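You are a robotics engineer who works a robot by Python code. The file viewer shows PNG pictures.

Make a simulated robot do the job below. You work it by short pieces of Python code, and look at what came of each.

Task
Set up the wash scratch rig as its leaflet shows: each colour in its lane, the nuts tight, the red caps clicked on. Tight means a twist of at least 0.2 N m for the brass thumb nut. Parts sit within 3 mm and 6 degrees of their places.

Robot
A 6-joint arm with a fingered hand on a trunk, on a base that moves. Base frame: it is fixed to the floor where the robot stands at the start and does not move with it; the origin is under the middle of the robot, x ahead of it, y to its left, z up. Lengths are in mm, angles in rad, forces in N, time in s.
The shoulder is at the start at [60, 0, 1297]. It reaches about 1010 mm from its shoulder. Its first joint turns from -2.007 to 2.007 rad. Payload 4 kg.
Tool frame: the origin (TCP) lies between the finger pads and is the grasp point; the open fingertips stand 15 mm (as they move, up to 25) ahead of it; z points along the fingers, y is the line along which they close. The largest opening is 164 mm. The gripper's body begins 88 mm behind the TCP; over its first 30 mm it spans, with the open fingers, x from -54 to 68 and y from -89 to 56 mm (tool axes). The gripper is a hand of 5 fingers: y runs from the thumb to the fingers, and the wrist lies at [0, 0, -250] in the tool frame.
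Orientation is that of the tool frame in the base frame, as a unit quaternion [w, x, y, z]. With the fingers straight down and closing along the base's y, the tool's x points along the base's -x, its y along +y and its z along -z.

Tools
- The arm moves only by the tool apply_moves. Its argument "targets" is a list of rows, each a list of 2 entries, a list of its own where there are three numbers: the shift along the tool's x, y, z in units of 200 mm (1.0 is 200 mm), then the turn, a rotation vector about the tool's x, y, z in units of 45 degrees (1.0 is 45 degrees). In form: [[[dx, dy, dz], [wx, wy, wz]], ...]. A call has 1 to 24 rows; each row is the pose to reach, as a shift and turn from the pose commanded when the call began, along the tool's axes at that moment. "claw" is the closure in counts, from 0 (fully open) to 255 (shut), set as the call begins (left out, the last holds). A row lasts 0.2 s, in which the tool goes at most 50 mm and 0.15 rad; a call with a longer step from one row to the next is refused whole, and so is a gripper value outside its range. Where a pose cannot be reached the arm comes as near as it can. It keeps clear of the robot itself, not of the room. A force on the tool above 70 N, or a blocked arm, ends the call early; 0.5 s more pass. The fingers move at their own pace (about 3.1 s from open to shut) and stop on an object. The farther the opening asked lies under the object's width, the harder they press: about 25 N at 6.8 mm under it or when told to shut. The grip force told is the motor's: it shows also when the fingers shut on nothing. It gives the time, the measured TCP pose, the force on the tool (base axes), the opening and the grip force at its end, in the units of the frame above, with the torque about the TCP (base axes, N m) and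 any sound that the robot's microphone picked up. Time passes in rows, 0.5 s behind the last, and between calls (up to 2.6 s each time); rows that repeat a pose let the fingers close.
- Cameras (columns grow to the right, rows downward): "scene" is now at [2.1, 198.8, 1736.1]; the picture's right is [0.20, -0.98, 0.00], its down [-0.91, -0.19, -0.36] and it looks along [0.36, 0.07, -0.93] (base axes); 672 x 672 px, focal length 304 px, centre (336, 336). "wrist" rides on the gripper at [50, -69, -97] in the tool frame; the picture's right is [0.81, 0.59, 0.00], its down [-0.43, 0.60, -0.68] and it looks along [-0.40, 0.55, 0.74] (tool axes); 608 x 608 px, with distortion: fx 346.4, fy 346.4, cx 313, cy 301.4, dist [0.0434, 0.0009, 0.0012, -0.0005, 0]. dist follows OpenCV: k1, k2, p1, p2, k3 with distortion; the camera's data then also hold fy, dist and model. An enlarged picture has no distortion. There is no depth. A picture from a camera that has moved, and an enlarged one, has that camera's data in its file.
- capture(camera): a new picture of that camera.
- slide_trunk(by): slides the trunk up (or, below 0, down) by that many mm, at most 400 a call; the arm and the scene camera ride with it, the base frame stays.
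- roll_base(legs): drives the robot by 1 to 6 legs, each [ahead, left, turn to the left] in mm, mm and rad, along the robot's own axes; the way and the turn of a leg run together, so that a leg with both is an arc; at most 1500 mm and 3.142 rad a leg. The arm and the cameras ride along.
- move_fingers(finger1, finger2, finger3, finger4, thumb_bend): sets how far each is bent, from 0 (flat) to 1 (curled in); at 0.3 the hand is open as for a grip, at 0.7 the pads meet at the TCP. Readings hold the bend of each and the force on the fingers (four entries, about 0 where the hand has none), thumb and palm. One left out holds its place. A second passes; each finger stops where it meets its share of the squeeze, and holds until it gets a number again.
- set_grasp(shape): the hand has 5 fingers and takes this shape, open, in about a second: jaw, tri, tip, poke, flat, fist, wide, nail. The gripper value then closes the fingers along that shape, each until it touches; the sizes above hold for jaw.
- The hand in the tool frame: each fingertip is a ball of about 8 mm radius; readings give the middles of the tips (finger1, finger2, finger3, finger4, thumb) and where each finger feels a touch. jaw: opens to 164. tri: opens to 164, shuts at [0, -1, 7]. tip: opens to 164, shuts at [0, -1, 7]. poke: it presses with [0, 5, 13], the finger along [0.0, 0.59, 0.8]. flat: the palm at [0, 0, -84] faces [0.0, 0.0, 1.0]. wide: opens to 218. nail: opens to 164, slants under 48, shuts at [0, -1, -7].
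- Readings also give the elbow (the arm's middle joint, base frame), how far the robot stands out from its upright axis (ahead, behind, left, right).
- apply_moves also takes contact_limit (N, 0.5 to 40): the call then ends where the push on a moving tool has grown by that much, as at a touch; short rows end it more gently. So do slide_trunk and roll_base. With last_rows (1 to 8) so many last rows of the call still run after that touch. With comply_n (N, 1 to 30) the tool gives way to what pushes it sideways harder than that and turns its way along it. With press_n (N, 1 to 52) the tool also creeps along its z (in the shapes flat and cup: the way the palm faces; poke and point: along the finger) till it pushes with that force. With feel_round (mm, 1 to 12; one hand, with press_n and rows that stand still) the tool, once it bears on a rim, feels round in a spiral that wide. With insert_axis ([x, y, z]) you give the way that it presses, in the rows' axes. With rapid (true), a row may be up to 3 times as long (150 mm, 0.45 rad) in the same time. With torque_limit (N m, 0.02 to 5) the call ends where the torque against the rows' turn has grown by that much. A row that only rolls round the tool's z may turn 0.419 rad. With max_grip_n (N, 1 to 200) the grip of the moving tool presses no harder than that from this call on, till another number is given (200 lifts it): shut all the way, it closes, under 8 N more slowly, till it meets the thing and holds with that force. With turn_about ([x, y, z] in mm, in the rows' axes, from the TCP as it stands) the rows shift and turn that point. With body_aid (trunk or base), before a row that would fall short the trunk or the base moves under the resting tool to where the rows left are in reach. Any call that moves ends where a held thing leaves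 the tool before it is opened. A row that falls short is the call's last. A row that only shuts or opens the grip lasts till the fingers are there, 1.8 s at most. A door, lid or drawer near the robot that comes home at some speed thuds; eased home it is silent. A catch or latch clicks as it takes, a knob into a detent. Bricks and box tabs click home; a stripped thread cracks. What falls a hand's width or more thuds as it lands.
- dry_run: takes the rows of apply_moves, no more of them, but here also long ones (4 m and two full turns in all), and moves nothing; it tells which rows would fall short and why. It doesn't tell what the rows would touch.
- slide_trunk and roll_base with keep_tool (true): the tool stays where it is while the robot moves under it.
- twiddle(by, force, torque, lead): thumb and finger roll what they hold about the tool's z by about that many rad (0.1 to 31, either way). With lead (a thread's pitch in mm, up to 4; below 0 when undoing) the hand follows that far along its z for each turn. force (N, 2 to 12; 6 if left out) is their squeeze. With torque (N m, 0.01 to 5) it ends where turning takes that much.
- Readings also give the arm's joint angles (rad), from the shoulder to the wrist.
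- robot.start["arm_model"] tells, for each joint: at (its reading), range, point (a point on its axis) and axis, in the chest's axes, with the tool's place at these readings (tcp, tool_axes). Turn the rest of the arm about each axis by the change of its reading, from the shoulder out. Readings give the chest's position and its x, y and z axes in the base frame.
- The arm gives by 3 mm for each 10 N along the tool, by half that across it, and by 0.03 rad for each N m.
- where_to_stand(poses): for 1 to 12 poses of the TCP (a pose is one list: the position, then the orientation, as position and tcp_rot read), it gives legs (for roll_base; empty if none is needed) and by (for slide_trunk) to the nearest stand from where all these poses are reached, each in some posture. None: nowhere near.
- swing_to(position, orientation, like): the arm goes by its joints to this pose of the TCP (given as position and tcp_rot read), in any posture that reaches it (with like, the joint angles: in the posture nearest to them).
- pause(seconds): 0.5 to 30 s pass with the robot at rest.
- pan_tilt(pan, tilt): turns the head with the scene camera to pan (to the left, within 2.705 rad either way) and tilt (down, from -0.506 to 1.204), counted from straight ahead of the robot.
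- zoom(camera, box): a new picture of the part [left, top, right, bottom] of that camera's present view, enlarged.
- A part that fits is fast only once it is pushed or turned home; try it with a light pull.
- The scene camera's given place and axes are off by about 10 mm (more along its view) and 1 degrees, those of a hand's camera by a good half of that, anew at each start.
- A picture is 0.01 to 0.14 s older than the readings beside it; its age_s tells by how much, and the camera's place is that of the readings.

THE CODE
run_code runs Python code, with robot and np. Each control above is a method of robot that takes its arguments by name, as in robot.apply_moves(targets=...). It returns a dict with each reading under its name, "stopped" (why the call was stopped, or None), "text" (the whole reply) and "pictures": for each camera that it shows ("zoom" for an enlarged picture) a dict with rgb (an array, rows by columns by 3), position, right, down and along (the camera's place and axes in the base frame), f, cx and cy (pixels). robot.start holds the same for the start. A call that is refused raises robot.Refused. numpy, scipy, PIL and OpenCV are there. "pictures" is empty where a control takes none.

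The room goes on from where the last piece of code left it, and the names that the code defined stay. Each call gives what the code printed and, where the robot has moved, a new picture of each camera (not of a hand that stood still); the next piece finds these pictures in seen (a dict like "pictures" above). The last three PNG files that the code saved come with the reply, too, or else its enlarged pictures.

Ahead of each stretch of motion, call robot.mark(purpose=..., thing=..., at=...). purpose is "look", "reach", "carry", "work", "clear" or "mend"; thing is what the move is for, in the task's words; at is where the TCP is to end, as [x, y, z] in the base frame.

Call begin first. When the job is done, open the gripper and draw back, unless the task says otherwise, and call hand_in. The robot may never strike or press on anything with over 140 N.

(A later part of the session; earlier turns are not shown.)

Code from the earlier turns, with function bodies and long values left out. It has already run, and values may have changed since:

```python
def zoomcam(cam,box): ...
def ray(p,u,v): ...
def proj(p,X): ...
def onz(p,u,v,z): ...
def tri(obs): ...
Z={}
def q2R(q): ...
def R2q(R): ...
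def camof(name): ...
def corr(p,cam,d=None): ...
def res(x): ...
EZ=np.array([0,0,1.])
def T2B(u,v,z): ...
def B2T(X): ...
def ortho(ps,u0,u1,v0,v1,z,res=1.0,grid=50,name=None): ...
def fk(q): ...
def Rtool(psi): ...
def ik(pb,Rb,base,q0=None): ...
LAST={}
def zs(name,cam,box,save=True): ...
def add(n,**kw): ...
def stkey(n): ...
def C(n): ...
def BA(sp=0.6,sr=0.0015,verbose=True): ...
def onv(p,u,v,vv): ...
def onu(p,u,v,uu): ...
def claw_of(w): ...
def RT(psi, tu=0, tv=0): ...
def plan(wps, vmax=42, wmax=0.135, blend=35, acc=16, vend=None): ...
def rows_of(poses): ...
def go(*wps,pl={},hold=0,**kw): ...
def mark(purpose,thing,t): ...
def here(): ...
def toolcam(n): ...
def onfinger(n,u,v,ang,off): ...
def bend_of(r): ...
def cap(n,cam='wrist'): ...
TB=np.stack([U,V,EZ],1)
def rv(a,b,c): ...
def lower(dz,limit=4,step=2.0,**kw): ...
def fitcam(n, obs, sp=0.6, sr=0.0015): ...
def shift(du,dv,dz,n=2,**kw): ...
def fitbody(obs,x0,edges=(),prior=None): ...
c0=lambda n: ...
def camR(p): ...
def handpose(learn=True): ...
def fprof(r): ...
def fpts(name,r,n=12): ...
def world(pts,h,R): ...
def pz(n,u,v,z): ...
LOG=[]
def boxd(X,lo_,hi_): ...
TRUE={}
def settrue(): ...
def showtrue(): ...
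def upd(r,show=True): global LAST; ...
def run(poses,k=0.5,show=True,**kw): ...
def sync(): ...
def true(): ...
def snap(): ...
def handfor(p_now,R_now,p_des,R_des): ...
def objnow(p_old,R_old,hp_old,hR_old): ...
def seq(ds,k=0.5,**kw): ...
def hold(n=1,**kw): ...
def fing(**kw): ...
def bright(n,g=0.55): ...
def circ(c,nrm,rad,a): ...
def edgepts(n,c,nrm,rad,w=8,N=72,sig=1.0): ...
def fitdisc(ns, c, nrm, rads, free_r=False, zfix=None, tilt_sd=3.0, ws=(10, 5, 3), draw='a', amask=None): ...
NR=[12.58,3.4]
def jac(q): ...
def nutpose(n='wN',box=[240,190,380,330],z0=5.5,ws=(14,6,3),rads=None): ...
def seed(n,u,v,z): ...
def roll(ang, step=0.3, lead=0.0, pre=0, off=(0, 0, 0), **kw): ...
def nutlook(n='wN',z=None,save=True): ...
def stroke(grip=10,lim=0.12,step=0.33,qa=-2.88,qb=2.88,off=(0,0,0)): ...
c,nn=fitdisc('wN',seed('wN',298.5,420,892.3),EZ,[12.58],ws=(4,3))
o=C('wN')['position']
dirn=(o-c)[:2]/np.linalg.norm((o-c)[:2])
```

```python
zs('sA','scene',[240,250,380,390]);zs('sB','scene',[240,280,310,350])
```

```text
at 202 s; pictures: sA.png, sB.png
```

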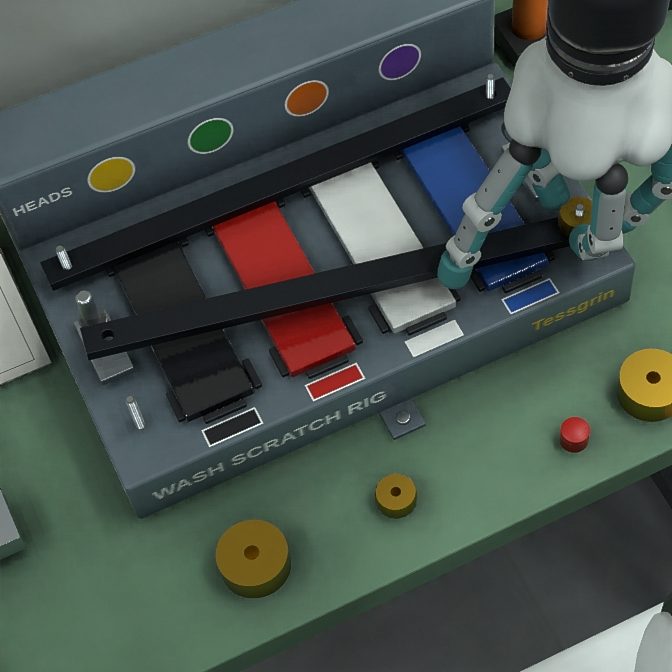

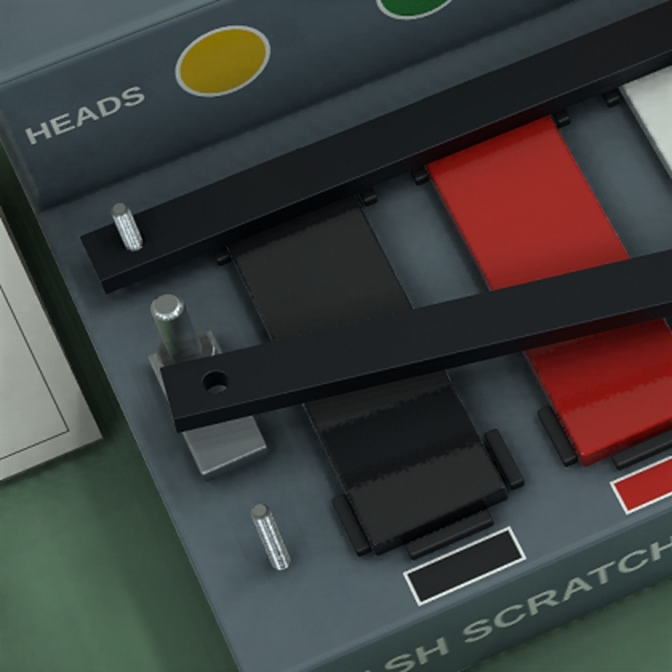

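```python
o,d=ray(C('sB'),216,381);piv=T2B(409.3,390.3,879.0)
ts=np.arange(700,1000,0.05);X=o+ts[:,None]*d;i=np.argmin(np.abs(np.linalg.norm(X-piv,axis=1)-309.6));print('left hole',B2T(X[i]))
for z in(895,900,905,910):print(pz('sB',216,381,z))
c,nn=fitdisc('wN',seed('wN',294,410,890.6),EZ,[12.58],ws=(5,3))
print('tip',pz('wN',294,456,896.6))
print('rear bar',pz('sB',80,238,880),pz('sB',105,279,880),onv(C('sB'),108,294,502.7),onv(C('sB'),105,279,502.7))
```

```text
left hole [104.1 440.1 893.6]
[104.  439.1 895. ]
[103.9 435.7 900. ]
[103.8 432.2 905. ]
[103.7 428.7 910. ]
  disc [409.5 390.2 891. ] lean [-0.1, -0.1] r [12.58] inl 0.73
tip [409.5 390.2 896.6]
rear bar [ 84.1 521.  880. ] [ 86.  502.2 880. ] [ 84.9 502.7 871.4] [ 86.  502.7 879.3]
at 202 s; pictures: a.png
```

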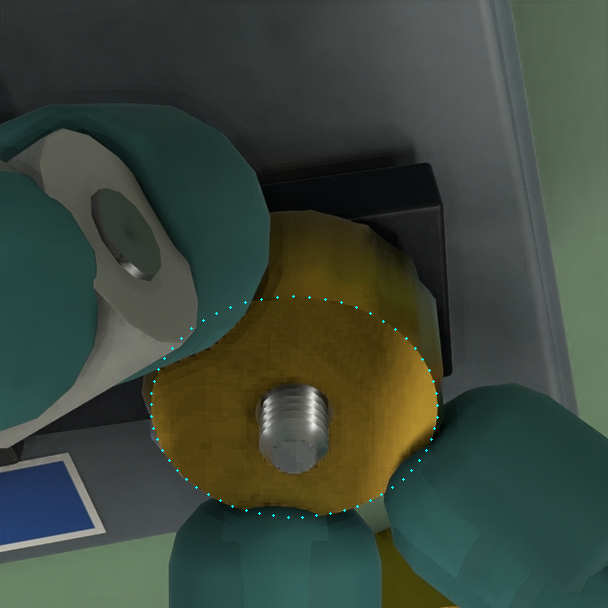

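```python
mark('mend','brass thumb nut',(409.5,390,898))
r=fing(finger1=0.0,finger4=0.0)
r=roll(-2.88-LAST['joint angles'][6],step=0.28,lead=0.5,torque_limit=0.3)
nutlook();zs('sA','scene',[240,250,380,390])
```

```text
t=202.9 [409.7 390.2 897.5] psi -68.68 tilt [0.11, -0.03] F [ 2.5 -0.2  0.7] Tq [0.01, -0.01, -0.04] w 87.4 g 8.5 ff [0.0, 4.5, 4.7, 0.1, 7.5, 0.0]
   | mean force: [1.76, -1.98, -0.13]
   | touch: [-, [5.2, 11.1, 6.8], [-9.3, 9.7, 5.7], -, [-0.1, -14.3, 6.4]]
   tips [[100.7, -33.0, -2.3], [7.4, 16.9, 6.0], [-11.3, 14.0, 4.7], [-102.8, -33.8, -4.0], [-0.6, -19.4, 6.2]] [0.17, 0.65, 0.66, 0.15, 0.64]
t=207.3 [410.2 388.  898.2] psi -125.70 tilt [0.11, 0.23] F [ 0.3  0.7 -1.7] Tq [0.03, -0.01, -0.04] w 88.7 g 8.1 ff [0.1, 4.0, 3.8, 0.1, 8.6, 0.1]
   | touch: [-, [4.3, 11.0, 5.6], [-10.6, 7.8, 5.1], -, [-1.1, -14.0, 5.9]]
   turned -5.29, q6 -2.89
at 207 s; pictures: scene, wrist, wN.png, sA.png
```

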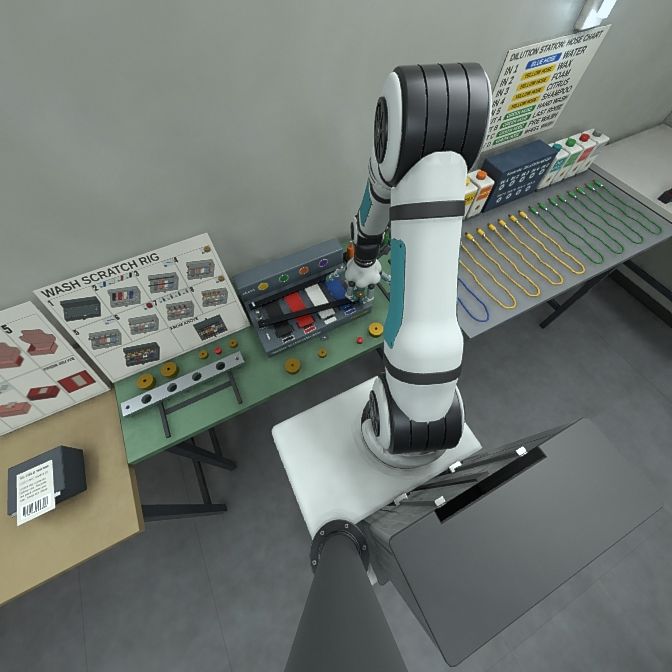

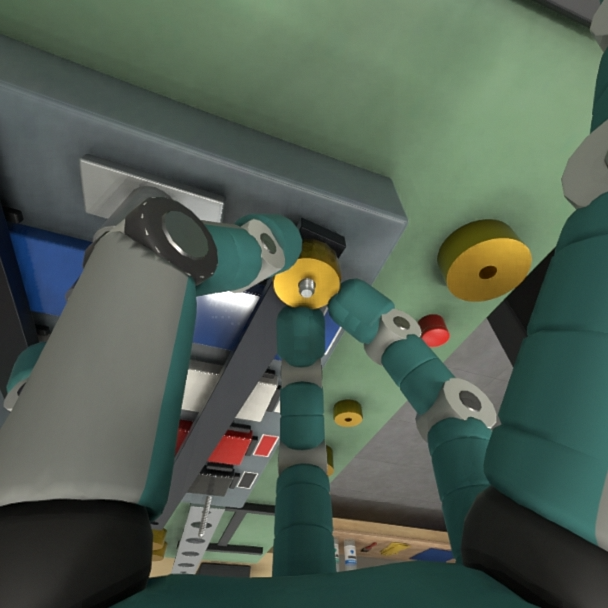

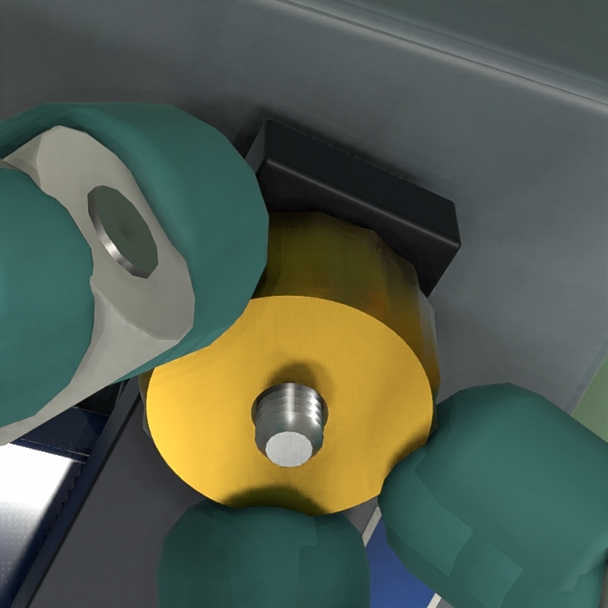

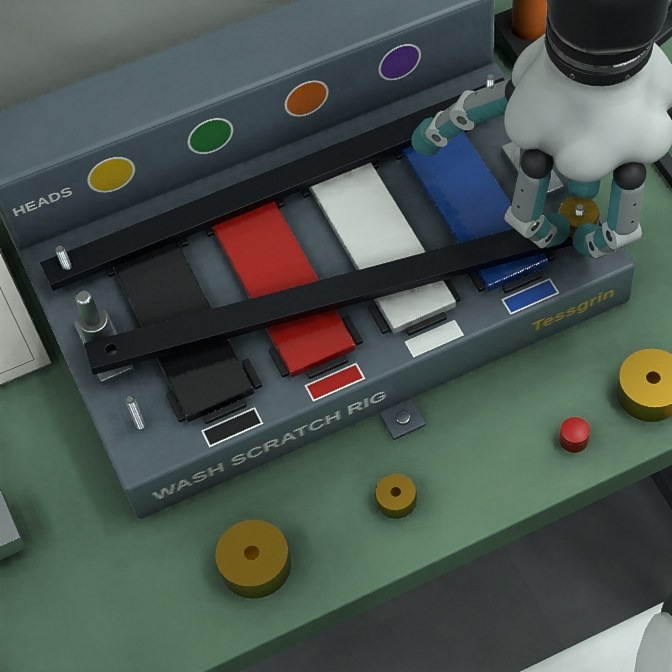

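```python
def pinch(f=0.70,t=0.69): return fing(finger2=f,finger3=f,thumb_bend=t)
d=TRUE['R'].T@(T2B(409.6,389.9,897.8)-TRUE['p'])
r=roll(2.88-LAST['joint angles'][6],step=0.36,pre=1,w=31,torque_limit=0.15,off=tuple(d*0.7))
r=pinch()
r=roll(-2.88-LAST['joint angles'][6],step=0.3,lead=0.5,torque_limit=0.3)
nutlook();zs('sA','scene',[240,250,380,390]);zs('sB','scene',[240,280,310,350])
```

```text
t=212.0 [408.1 392.  898.5] psi -96.76 tilt [0.34, -0.05] F [-0.4 -2.1  0.5] Tq [0.0, -0.04, 0.08] w 29.2 g 0.1 ff [0.1, 0.8, 1.7, 0.1, 0.0, 0.0]
   | touch: [-, [5.7, 12.8, 5.7], [-8.9, 7.5, 4.6], -, -]
   turned 5.79, q6 2.90
t=212.9 [409.7 392.1 897.4] psi -96.58 tilt [0.35, 0.04] F [-0.9  0.4  1.9] Tq [0.02, 0.0, -0.02] w 89.7 g 4.4 ff [0.1, 2.6, 2.3, 0.1, 4.2, 0.1]
   | mean force: [-1.65, -0.6, 1.32]
   | touch: [-, [8.1, 13.6, 8.0], [-7.9, 10.5, 5.4], -, [0.2, -12.1, 9.7]]
   tips [[103.2, -33.2, -2.7], [10.3, 19.2, 8.5], [-12.8, 14.2, 6.9], [-104.9, -34.7, -6.0], [0.0, -18.1, 9.9]] [0.15, 0.63, 0.65, 0.14, 0.67]
t=214.7 [413.  397.  899.7] psi -16.87 tilt [0.46, 1.3] F [-0.4  5.2 -2.2] Tq [0.05, -0.05, -0.03] w 89.6 g 4.8 ff [0.0, 0.0, 3.0, 0.1, 5.8, 0.0]
   | touch: [-, -, [-11.7, 12.3, 7.3], -, [-2.4, -14.0, 9.9]]
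   | stopped in row 7: the torque grew by the amount asked; the commanded pose is now the measured one
   turned -1.41, q6 1.48
at 215 s; pictures: scene, wrist, wN.png, sA.png, sB.png
```

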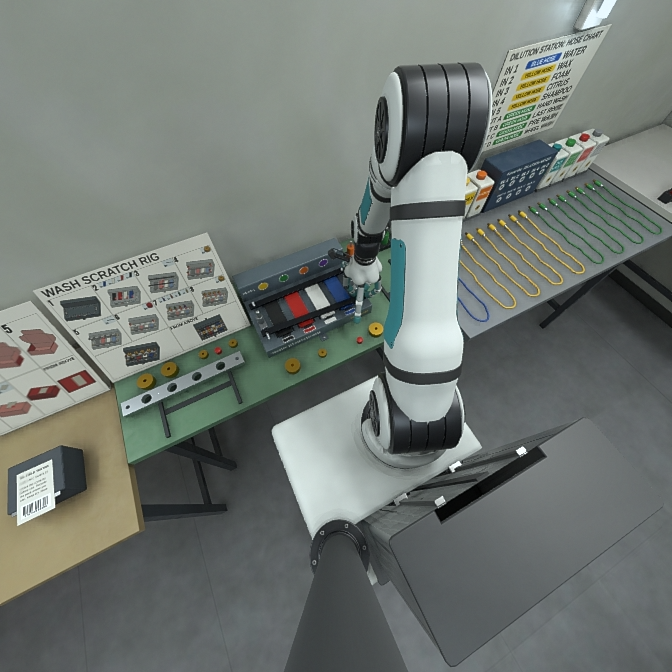

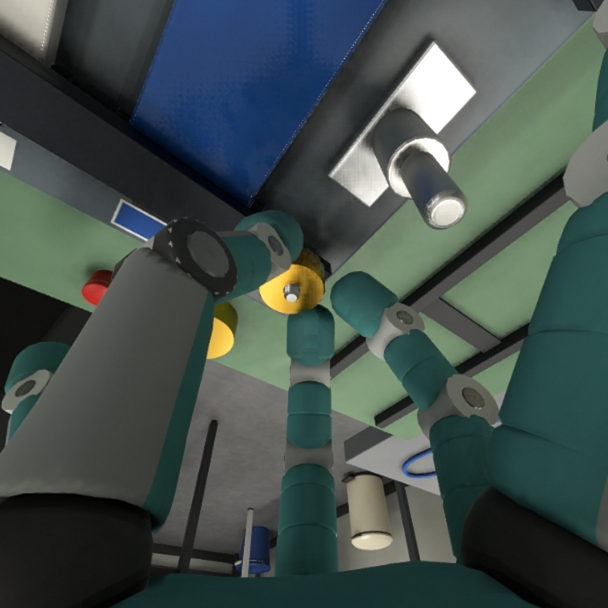

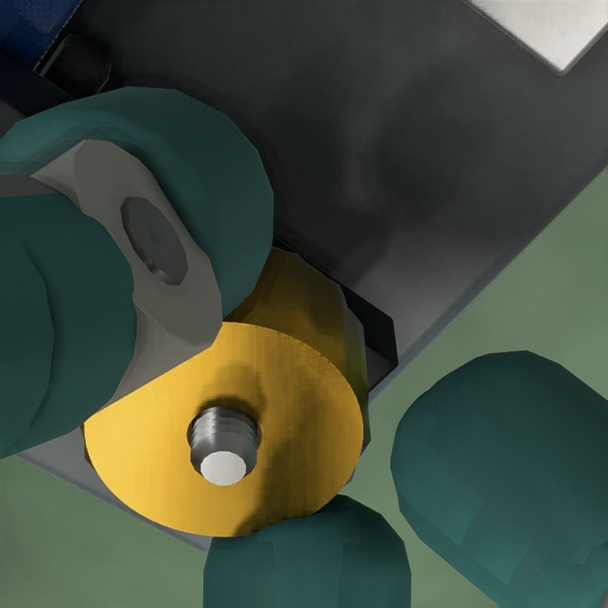

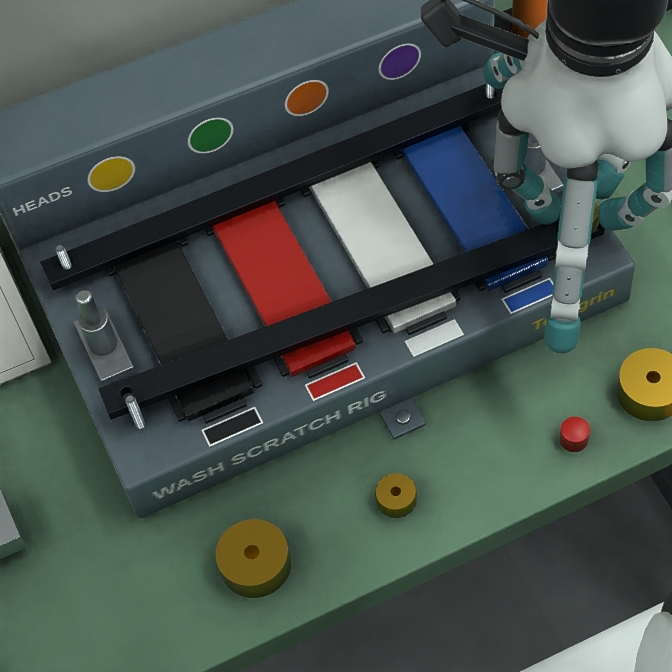

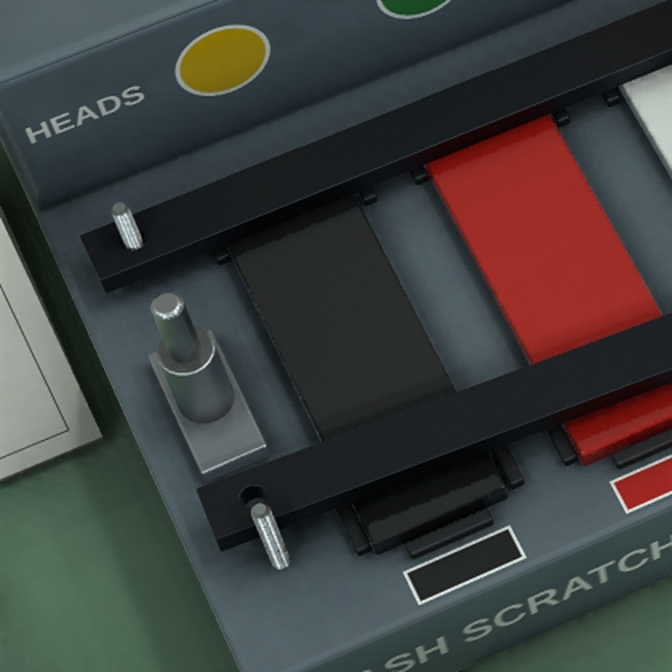

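```python
print(true(), here())
print({k:(v if not isinstance(v,(dict,)) else '...') for k,v in LAST.items() if k not in ('text','pictures')})
```

```text
[413.  397.  899.7] [413.  397.  899.7]
{'stopped': 'stopped in row 7: the torque grew by the amount asked; the commanded pose is now the measured one', 'time': 214.7, 'position': [567.8, 68.1, 900.4], 'tcp_rot': [-0.003, 0.951, 0.31, 0.012], 'ft_force': [2.8, 4.4, -2.2], 'wrist_torque': [0.01, -0.07, -0.03], 'gripper_width': 89.6, 'finger_force': 4.8, 'shape': 'fingers', 'bend': [0.15, 0.66, 0.63, 0.14, 0.67], 'finger forces': [0.0, 0.0, 3.0, 0.1, 5.8, 0.0], 'fingertips': [[103.2, -33.2, -2.7], [8.3, 13.9, 6.2], [-11.9, 18.1, 7.3], [-104.9, -34.7, -6.0], [-0.1, -19.4, 10.3]], 'touch': [None, None, [-11.7, 12.3, 7.3], None, [-2.4, -14.0, 9.9]], 'joint angles': [0.372, 0.56, 0.0, 2.075, 0.002, 0.48, 1.484], 'elbow': [365.1, -51.3, 1485.6], "joints allow a turn about the tool's z of": [1.396, -4.363], 'trunk travel left (down, up)': [-735.0, 255.0], 'robot x, y, heading': [138.1, -218.3, 0.918], 'stands out': [606.0, 313.0, 308.0, 308.0], 'chest position': [140.4, -217.0, 1205.8], 'chest axes': [[0.6084, 0.7937, -0.0014], [-0.7937, 0.6084, -0.0001], [0.0008, 0.0012, 1.0]], 'head pan, tilt': [-0.449, 1.052], 'stopped in row 7': 'the torque grew by the amount asked; the commanded pose is now the measured one'}
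at 215 s; pictures: none, as the robot has not moved
```

```python
zs('sA','scene',[240,250,380,390],'a.png')
zs('sB','scene',[240,280,310,350],'b.png')
cap('wN')
from PIL import Image
r=robot.capture(camera='wrist'); Image.fromarray(r['pictures']['wrist']['rgb']).save('c.png')
```

```text
at 215 s; pictures: sA.png, sB.png, c.png
```

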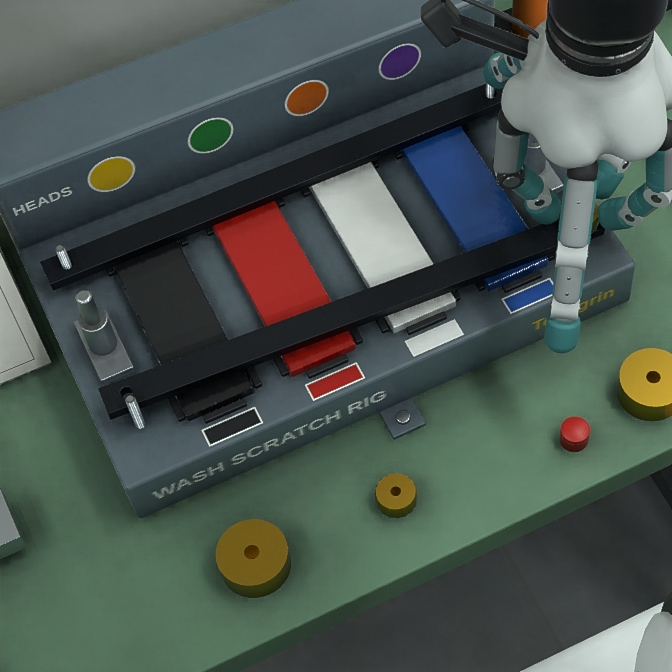

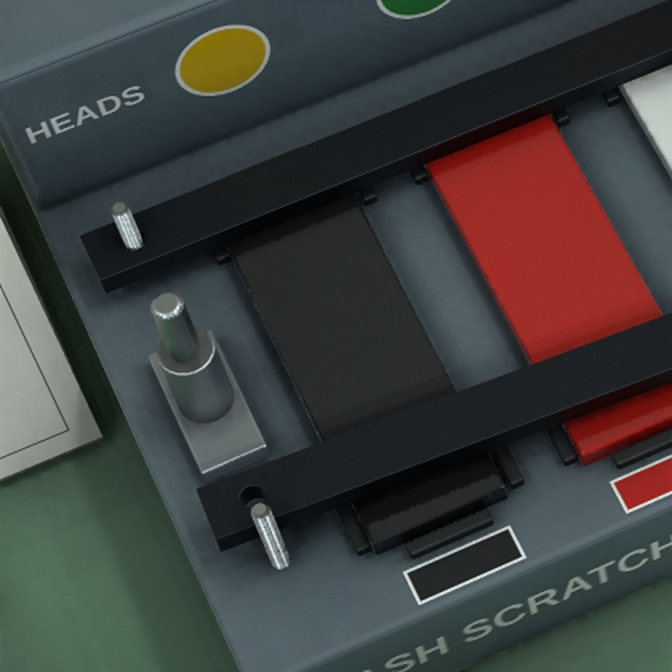

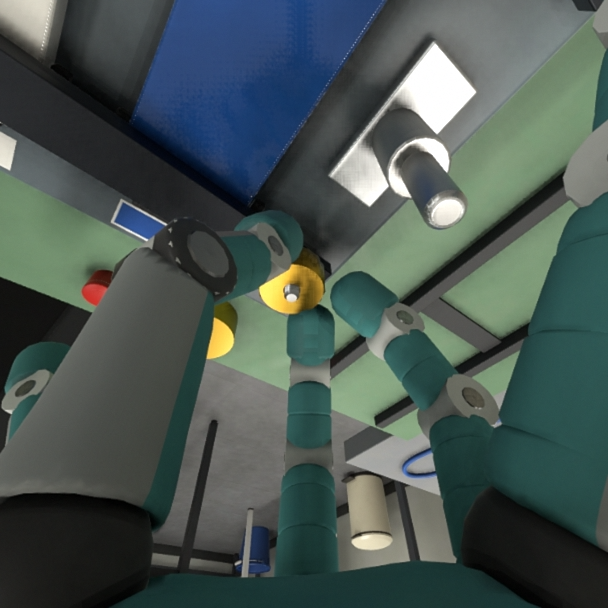

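```python
import cv2
def gam(n,g=0.5,save=None):
    im=(255*(Z[n]['rgb']/255.)**g).astype(np.uint8); Image.fromarray(im).save(save or n+'g.png'); return im
zs('sB','scene',[250,315,290,355],False); gam('sB')
```

```text
at 215 s; pictures: sBg.png
```

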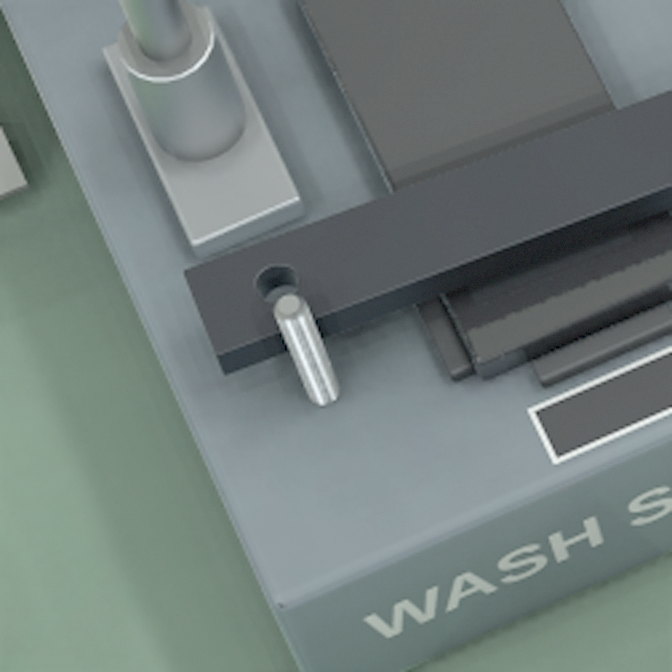

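```python
c=C('sB')
print('stud top',onv(c,288,305,388.4),'base',onv(c,324,397,388.4))
print('bar front top corner',onv(c,221,353,391.3),'bottom',onv(c,226,373,391.3))
print('front edge',onv(c,660,204,390))
for z in (879.6,885,890): print(z,pz('sB',276,283,z),pz('sB',186,270,z),pz('sB',221,353,z))
nutlook()
```

```text
stud top [ 99.7 388.4 897.3] base [ 99.3 388.4 862.9]
bar front top corner [ 85.5 391.3 886.5] bottom [ 84.9 391.3 879.5]
front edge [169.7 390.  876.8]
879.6 [ 99.7 404.9 879.6] [ 85.9 415.1 879.6] [ 85.5 395.6 879.6]
885 [ 99.6 401.5 885. ] [ 85.9 411.6 885. ] [ 85.5 392.3 885. ]
890 [ 99.5 398.3 890. ] [ 85.9 408.4 890. ] [ 85.6 389.1 890. ]
at 215 s; pictures: wN.png
```

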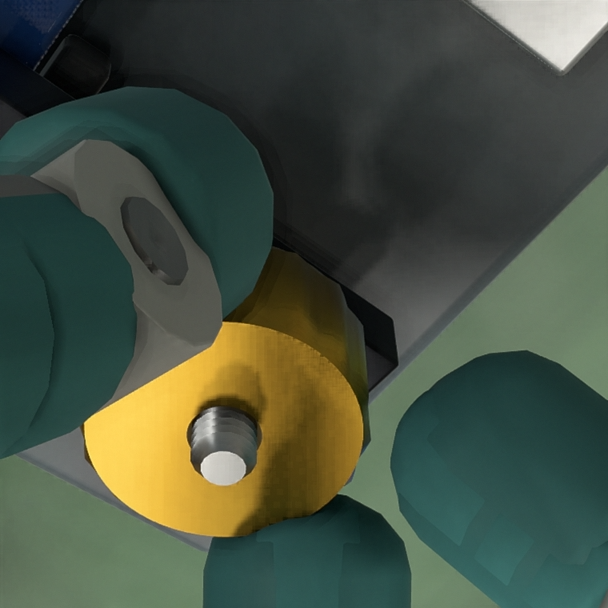

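```python
mark('mend','front-right thumb nut',(409.5,390.3,899))
sync()
r=go((409.6,390.3,899.5,-17),pl=dict(vmax=6,acc=4),w=33,max_grip_n=10,hold=2)
print(r['fingertips'],r['shape'])
nutpose()
```

```text
t=216.2 [407.2 389.2 899.5] psi -16.90 tilt [-0.26, -0.39] F [ 0.5  0.3 -0.4] Tq [0.01, -0.02, -0.01] w 35.9 g 0.2 ff [0.0, 0.0, 0.1, 0.0, 0.1, 0.0]
   | mean force: [0.67, -0.56, 0.98]
   err [-2.4 -1.1  0. ] [-0.39, 0.26, 0.1]
[[112.2, -36.2, -10.4], [15.1, 22.4, 6.7], [-14.8, 21.7, 6.6], [-112.1, -35.6, -10.0], [0.3, -26.8, 5.4]] tip
  disc [405.3 393.4 899.8] lean [3.2, -2.0] r [12.58, 3.4] inl 0.59
  in tool [ 3.5 -3.  -0.3]
at 216 s; pictures: scene, wrist, a.png
```

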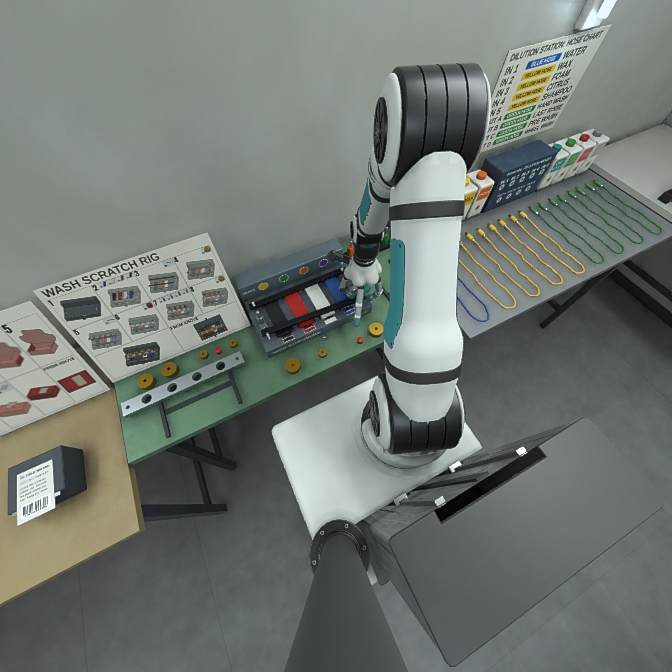

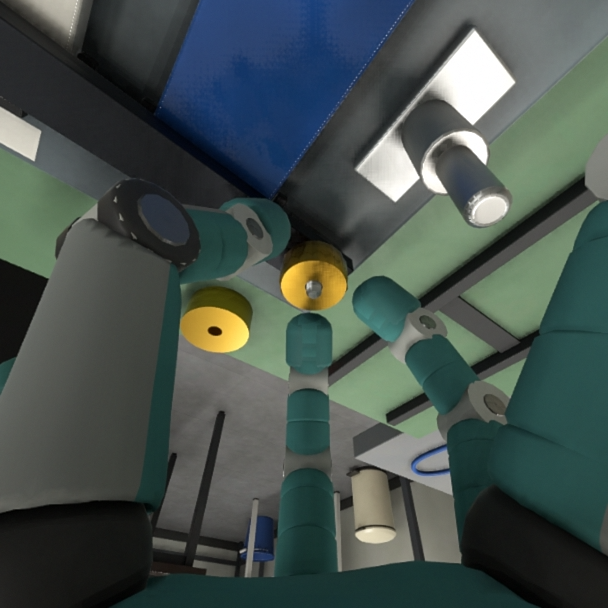

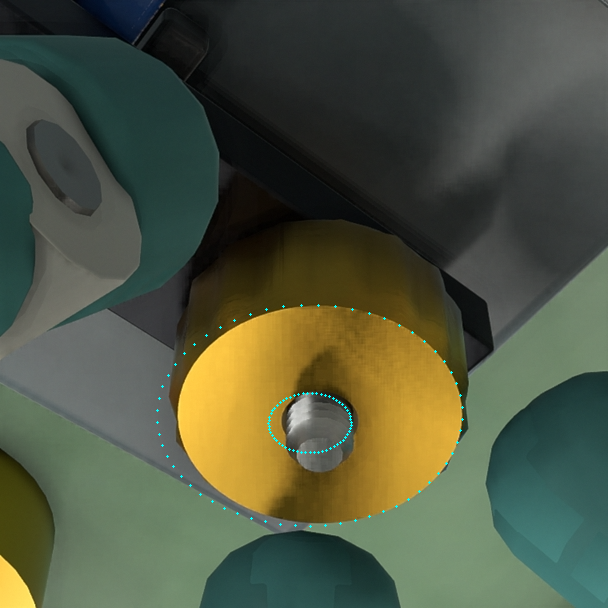

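```python
c,nn=fitdisc('wN',seed('wN',320,413,892.5),EZ,NR,ws=(8,4,2))
print(TRUE['R'].T@(c-TRUE['p']))
print(pz('wN',319,454,896.6))
```

```text
disc [409.5 389.4 892.7] lean [0.2, 0.0] r [12.58, 3.4] inl 0.93
[0.9 2.2 6.9]
[409.7 389.  896.6]
at 216 s; pictures: a.png
```

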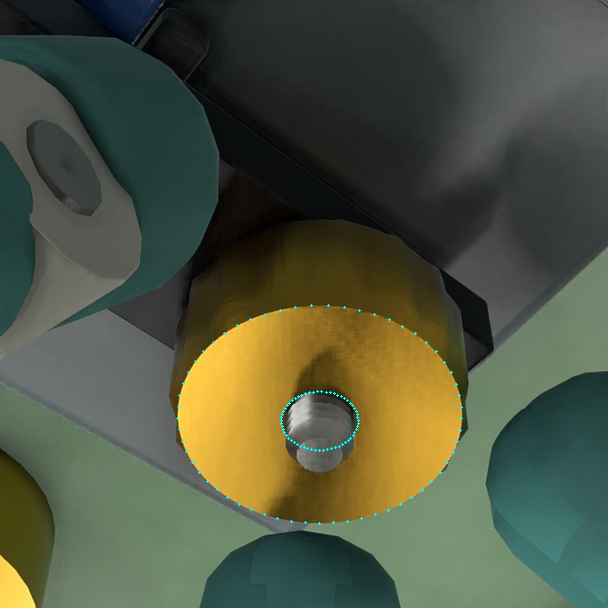

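```python
sync()
d=B2T(TRUE['R']@np.array([2.0,1.4,0]))
print(d)
r=seq([tuple(d),tuple(d)],w=20,max_grip_n=10,k=0)
sync()
r=roll(-3.3,step=0.3,lead=1.0,torque_limit=0.15)
nutlook()
zs('sB','scene',[250,315,290,355],False); gam('sB');
```

```text
[ 1.9  1.5 -0. ]
t=217.1 [409.9 391.6 898.6] psi -16.99 tilt [-0.19, -0.4] F [-0.2 -0.8 -0.4] Tq [-0.0, -0.01, -0.03] w 25.8 g 5.2 ff [0.0, 2.0, 3.0, 0.1, 3.6, 0.0]
   | touch: [-, [6.1, 11.5, 6.1], [-9.7, 11.2, 5.9], -, [-1.2, -12.9, 5.6]]
   err [ 0.8  0.9 -0.9] [-0.01, -0.07, -0.09]
t=219.9 [409.4 388.6 899. ] psi 172.20 tilt [-0.34, -0.81] F [-1.9 -3.4 -0.5] Tq [-0.03, -0.02, -0.03] w 23.8 g 10.1 ff [0.0, 5.5, 4.6, 0.0, 7.3, 0.0]
   | touch: [-, [7.9, 10.9, 5.7], [-8.3, 11.4, 6.6], -, [-1.4, -13.1, 6.2]]
   turned -3.30, q6 -1.81
at 220 s; pictures: scene, wrist, wN.png, sBg.png
```

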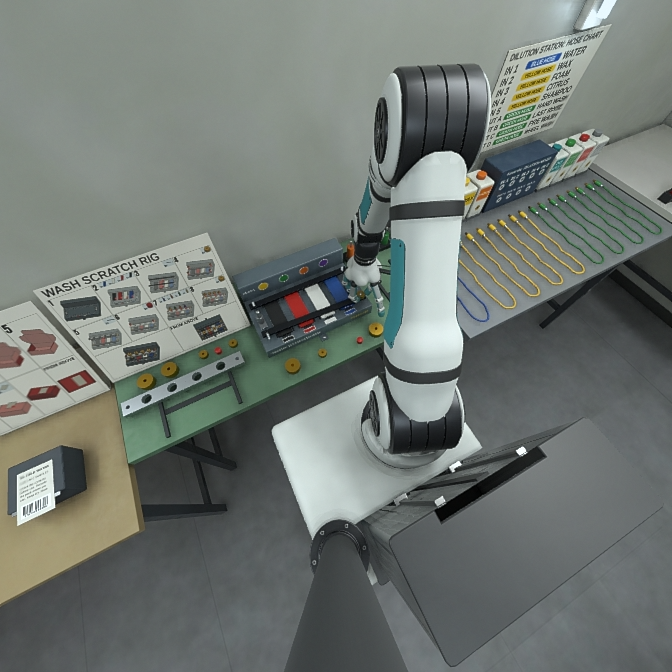

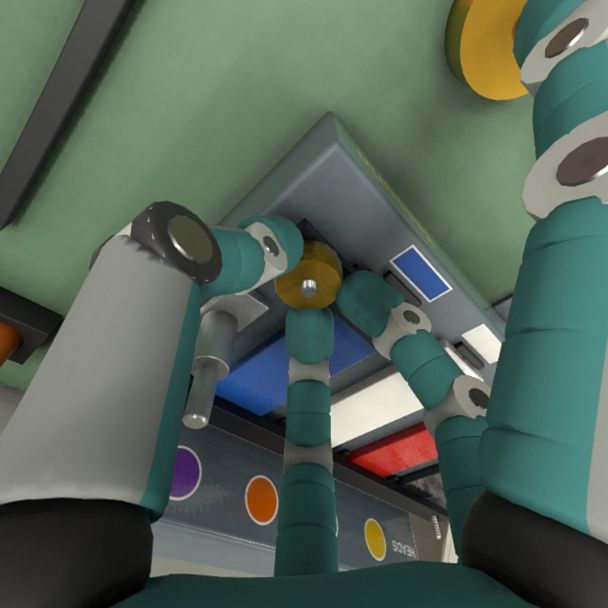

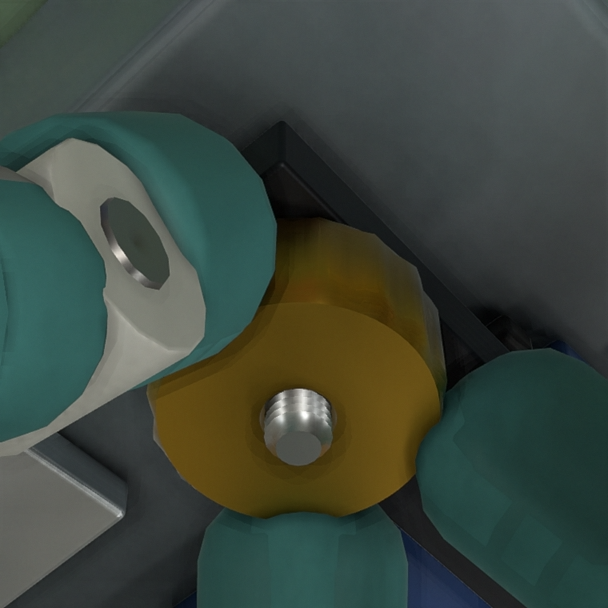

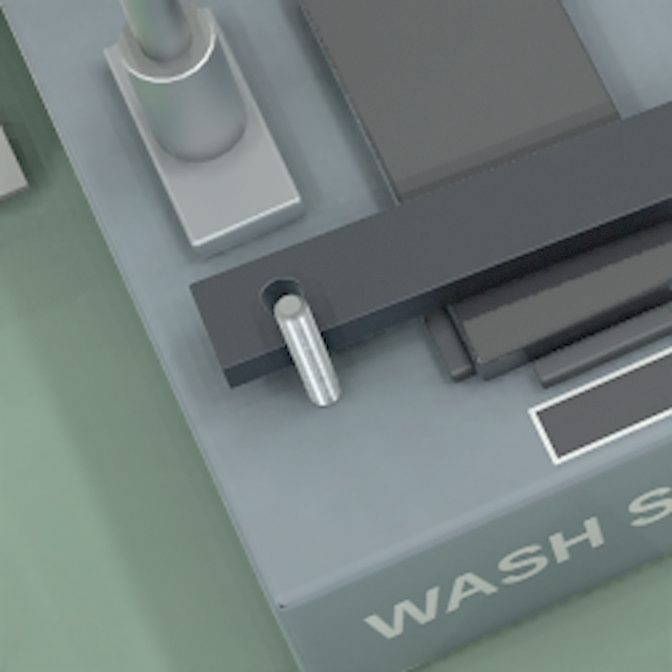

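```python
for i,L in enumerate(LOG):
    R=TB.T@L['R1']; psi=np.degrees(np.arctan2(R[1,1],R[0,1]))
    print(i,B2T(L['p1']),round(psi),np.round(np.degrees(R[:2,2]),1),{k:v for k,v in L['kw'].items()},B2T(L['F']),(L['stopped'] or '')[:20])
```

```text
0 [-146.   310.2  842.8] 90 [ 0.  13.8] {'contact_limit': 2.5} [0.3 1.2 1. ] stopped in row 4: th
1 [255.6 510.6 915.4] 91 [ 0.  17.8] {} [ 0.7 -0.3 -1.7] 
2 [254.4 504.2 916.5] 91 [-1.3 14.9] {} [-0.5 -0.  -2.4] 
3 [252.4 505.7 897.6] 91 [-1.2 15. ] {'contact_limit': 3} [ 0.1 -0.6 -1.9] 
4 [254.8 506.9 890.1] 91 [-1.2 15.2] {'contact_limit': 3} [ 0.2  2.3 -0.7] stopped in row 3: th
5 [262.7 435.5 955.4] 90 [0.1 5. ] {} [-0.7  1.2  0.2] 
6 [295.9 286.7 858.1] 90 [-0.1 -0.2] {'claw': 197} [0.1 0.4 0.1] 
7 [295.1 285.9 837.5] 90 [-0.2 -0.2] {'contact_limit': 3} [ 0.6 -0.7 -0.4] 
8 [295.1 285.7 837.4] 90 [-0.2 -0.2] {'max_grip_n': 10, 'claw': 224} [ 0.1 -0.4 -0.5] 
9 [409.7 389.  933.2] 90 [-0.2  0. ] {} [-0.2  0.1 -0.6] 
10 [407.8 386.1 916.5] 90 [-0.1  0.2] {} [-0.2 -0.2 -1.8] 
11 [408.6 389.4 910.8] 90 [-0.1  0.1] {'contact_limit': 2} [-1.4  0.5 -0.3] 
12 [407.4 390.8 901.6] 90 [-0.1  0. ] {'contact_limit': 2.5} [ 1.7 -0.5 -0.6] stopped in row 6: th
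13 [408.  390.6 901.2] 90 [-0.1  0. ] {'contact_limit': 3.5} [-0.8  0.7  1. ] stopped in row 4: th
14 [407.2 389.2 899.5] -17 [-0.3 -0.4] {'max_grip_n': 10, 'claw': 204} [ 0.5  0.3 -0.4] 
15 [409.9 391.6 898.6] -17 [-0.2 -0.4] {'max_grip_n': 10, 'claw': 224} [-0.2 -0.8 -0.4]
at 220 s; pictures: none, as the robot has not moved
```

```python
print(pz('sB',281,296,879.6),pz('sB',191,286,879.6),pz('sB',225,365,879.6))
mark('mend','front clamp bar',(185.5,396.5,889))
hold(1,w=40)
r=go((409,389,930),(330,392,945),(185.5,396.4,925,88),(185.5,396.4,899),pl=dict(vmax=42,acc=14,vend=8,blend=30))
cap('wN'); zs('sA','scene',[240,280,310,350],False); gam('sA',0.6);
```

```text
[ 99.5 402.1 879.6] [ 85.5 411.7 879.6] [ 85.3 393.1 879.6]
t=221.6 [411.9 390.6 900.7] psi 171.86 tilt [-0.29, -0.72] F [0.8 0.5 0.5] Tq [0.02, 0.02, 0.02] w 39.5 g 0.0 ff [0.1, 0.0, 0.0, 0.0, 0.0, 0.0]
   | mean force: [-0.66, -0.53, -0.55]
   err [2.4 2.  1.7] [0.08, -0.05, -0.33]
t=225.9 [186.5 399.9 898.7] psi 88.12 tilt [0.32, 0.01] F [-0.7  0.7  0.3] Tq [-0.05, -0.02, 0.03] w 39.5 g 0.1 ff [0.0, 0.0, 0.1, 0.1, 0.0, 0.1]
   err [ 1.   3.5 -0.3] [0.01, -0.32, 0.12]
at 226 s; pictures: scene, wrist, sAg.png
```

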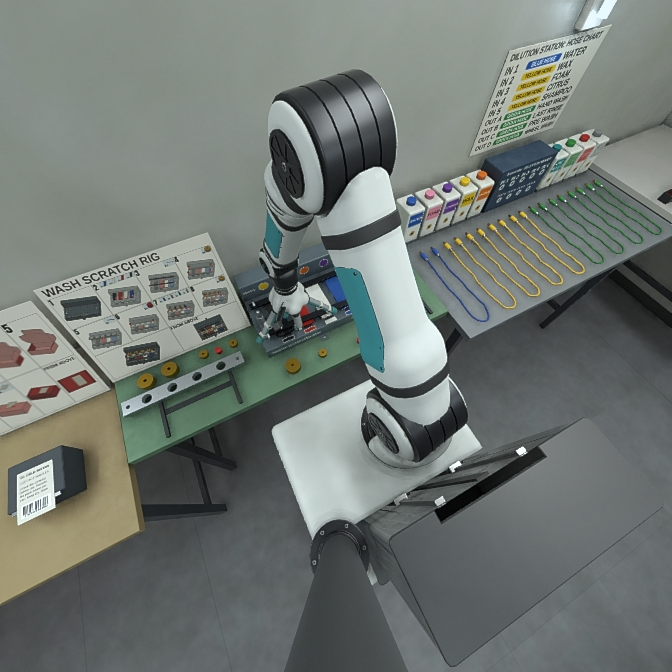

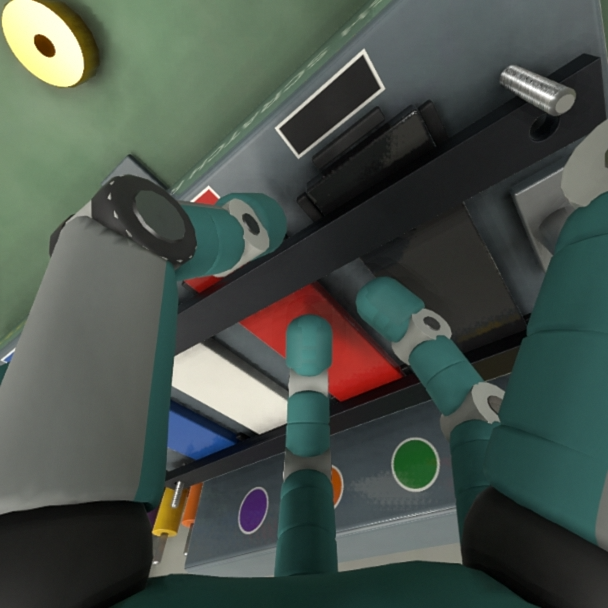

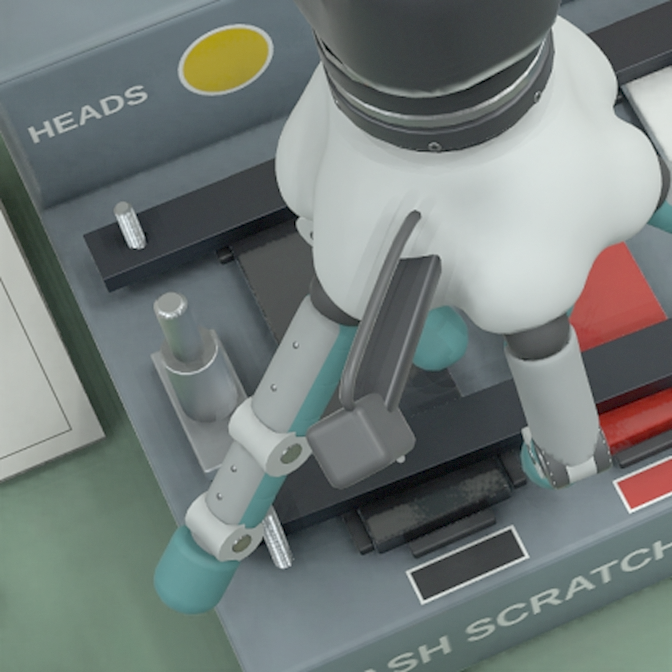

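```python
zs('wN','wrist',[468,30,608,170],False); gam('wN',0.55)
```

```text
at 226 s; pictures: wNg.png
```

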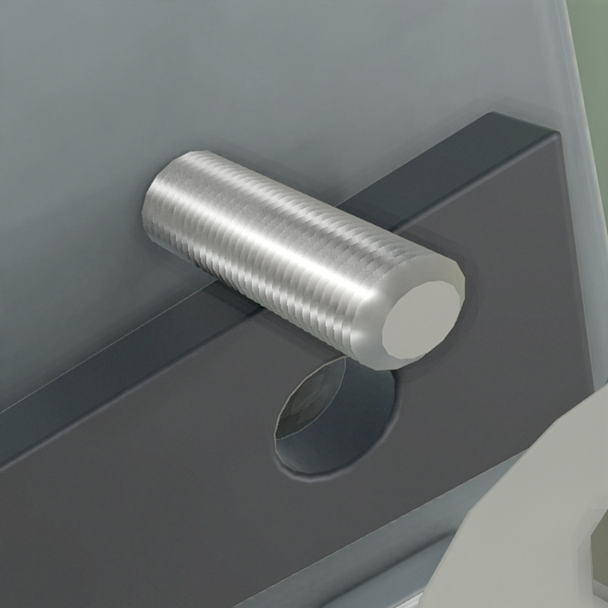

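```python
print('stud',pz('wN',421,320,896.6),'base',pz('wN',180,198,864.7))
print('hole',pz('wN',336,415,879.6),'corner',pz('wN',558,132,879.6),'front',pz('wN',0,470,879.6),'back',pz('wN',240,603,879.6),pz('wN',520,452,879.6))
cap('wA')
for px in [(330,224),(330,272),(200,293),(200,338)]: print(px,pz('wA',*px,879.6))
print(true(),here())
```

```text
stud [ 98.8 388.7 896.6] base [ 99.4 388.1 864.7]
hole [ 98.7 401.3 879.6] corner [ 83.7 392.1 879.6] front [118.5 391.  879.6] back [107.7 411.  879.6] [ 89.  411.6 879.6]
(330, 224) [168.6 389.5 879.6]
(330, 272) [181.5 407.9 879.6]
(200, 293) [233.6 383.4 879.6]
(200, 338) [256.5 403.2 879.6]
[186.5 399.9 898.7] [186.  398.2 898.8]
at 226 s; pictures: none, as the robot has not moved
```

```python
r=go((185.5,396.5,888.6),pl=dict(vmax=5,acc=4),contact_limit=3)
r=hold(2,w=10,max_grip_n=12)
print(r['fingertips'])
```

```text
t=226.9 [186.7 397.9 889.6] psi 88.04 tilt [0.3, -0.09] F [-0.4 -0.7  0.8] Tq [0.02, 0.0, -0.01] w 39.5 g 0.2 ff [0.0, 0.0, 0.0, 0.0, 0.0, 0.1]
   err [1.2 1.4 1. ] [-0.1, -0.14, -0.02]
t=228.6 [187.1 399.  892.9] psi 88.07 tilt [0.37, -0.05] F [0.1 0.8 7.6] Tq [-0.04, 0.01, -0.01] w 18.6 g 11.7 ff [0.0, 4.1, 4.3, 0.1, 16.2, 0.1]
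   | mean force: [0.26, 0.3, 2.35]
   | touch: [-, [7.3, 9.3, 11.2], [-8.0, 9.0, 11.5], -, [0.3, -10.3, 11.8]]
   err [1.  1.8 3.8] [-0.01, -0.13, 0.02]
[[102.0, -33.1, -1.0], [6.8, 13.7, 4.7], [-6.8, 13.3, 4.3], [-98.7, -32.1, 0.0], [0.0, -11.5, 4.3]]
at 229 s; pictures: scene, wrist
```

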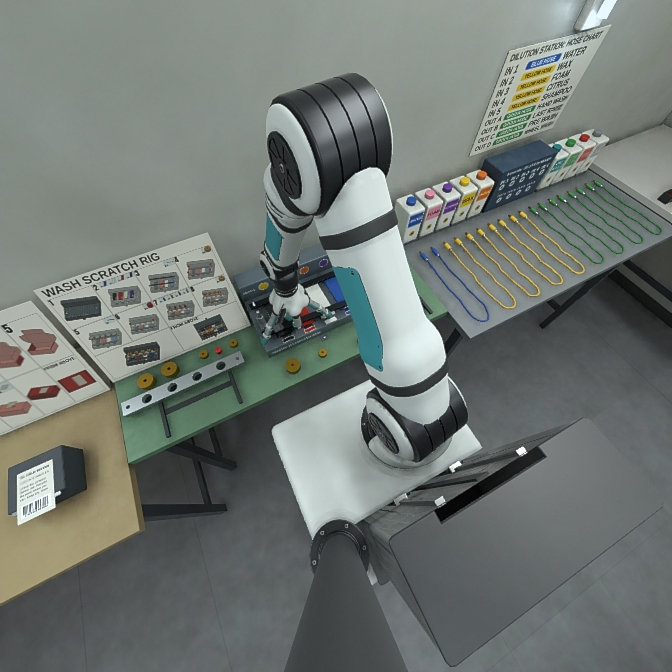

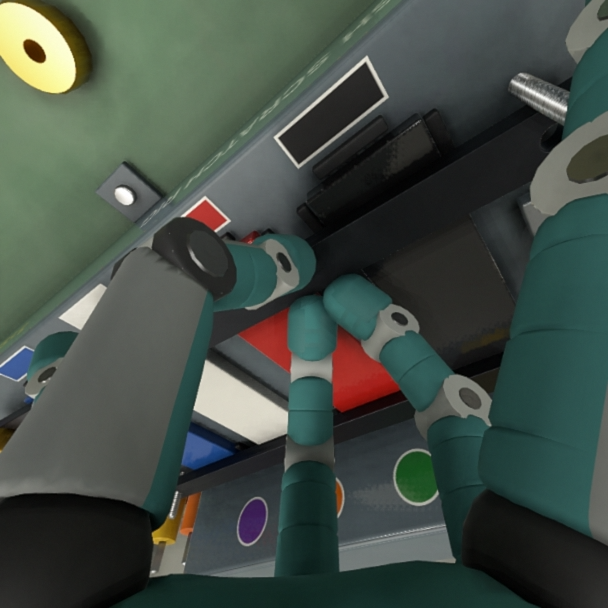

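```python
sync()
r=seq([(-0.8,-1.2,0)],w=36,k=0)
r=go((186,396.8,885.0),pl=dict(vmax=4,acc=4),contact_limit=3)
print(r['fingertips'],r['touch'])
```

```text
t=229.3 [186.  396.6 888.7] psi 88.06 tilt [0.4, -0.04] F [ 0.1 -0.6 -0.6] Tq [0.0, 0.01, 0.02] w 35.3 g 0.1 ff [0.0, 0.1, 0.1, 0.1, 0.0, 0.0]
   err [-0.3 -1.3 -4.3] [0.01, -0.03, -0.01]
t=230.2 [186.1 396.7 888.9] psi 88.06 tilt [0.37, -0.02] F [ 0.7  0.  -0.2] Tq [-0.02, 0.04, 0.01] w 36.3 g 0.1 ff [0.0, 0.0, 0.0, 0.1, 0.0, 0.0]
   | stopped in row 2: the force on the tool changed by as much as was asked; the commanded pose now lies on the row's line, as far along as the tool got
Traceback (most recent call last):
  File "code124", line 4, in <module>
    print(r['fingertips'],r['touch'])
                          ~^^^^^^^^^
KeyError: 'touch'
at 230 s; pictures: scene, wrist
```

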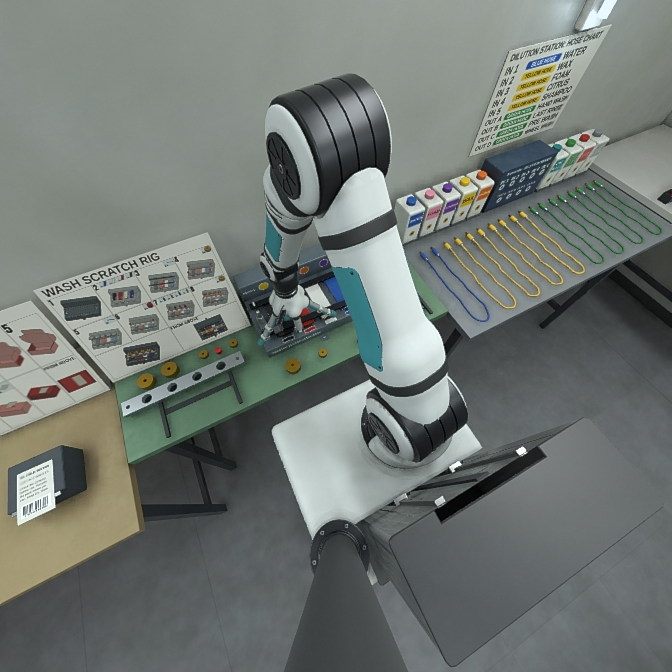

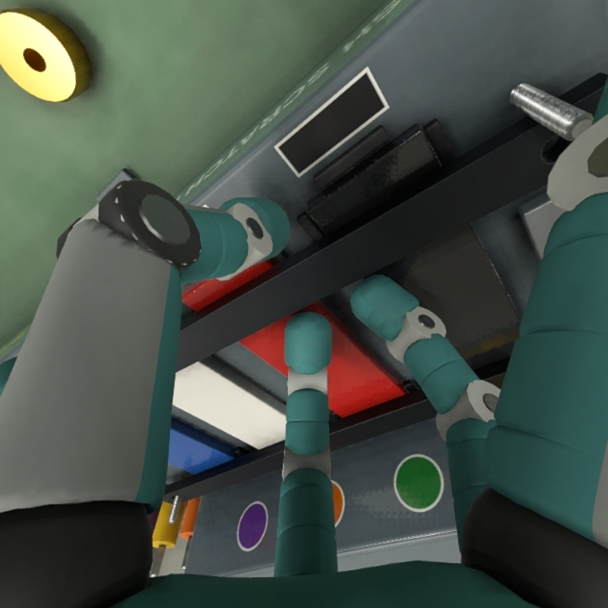

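```python
zs('wN','wrist',[240,160,400,320],False); gam('wN',0.45)
```

```text
at 230 s; pictures: wNg.png
```

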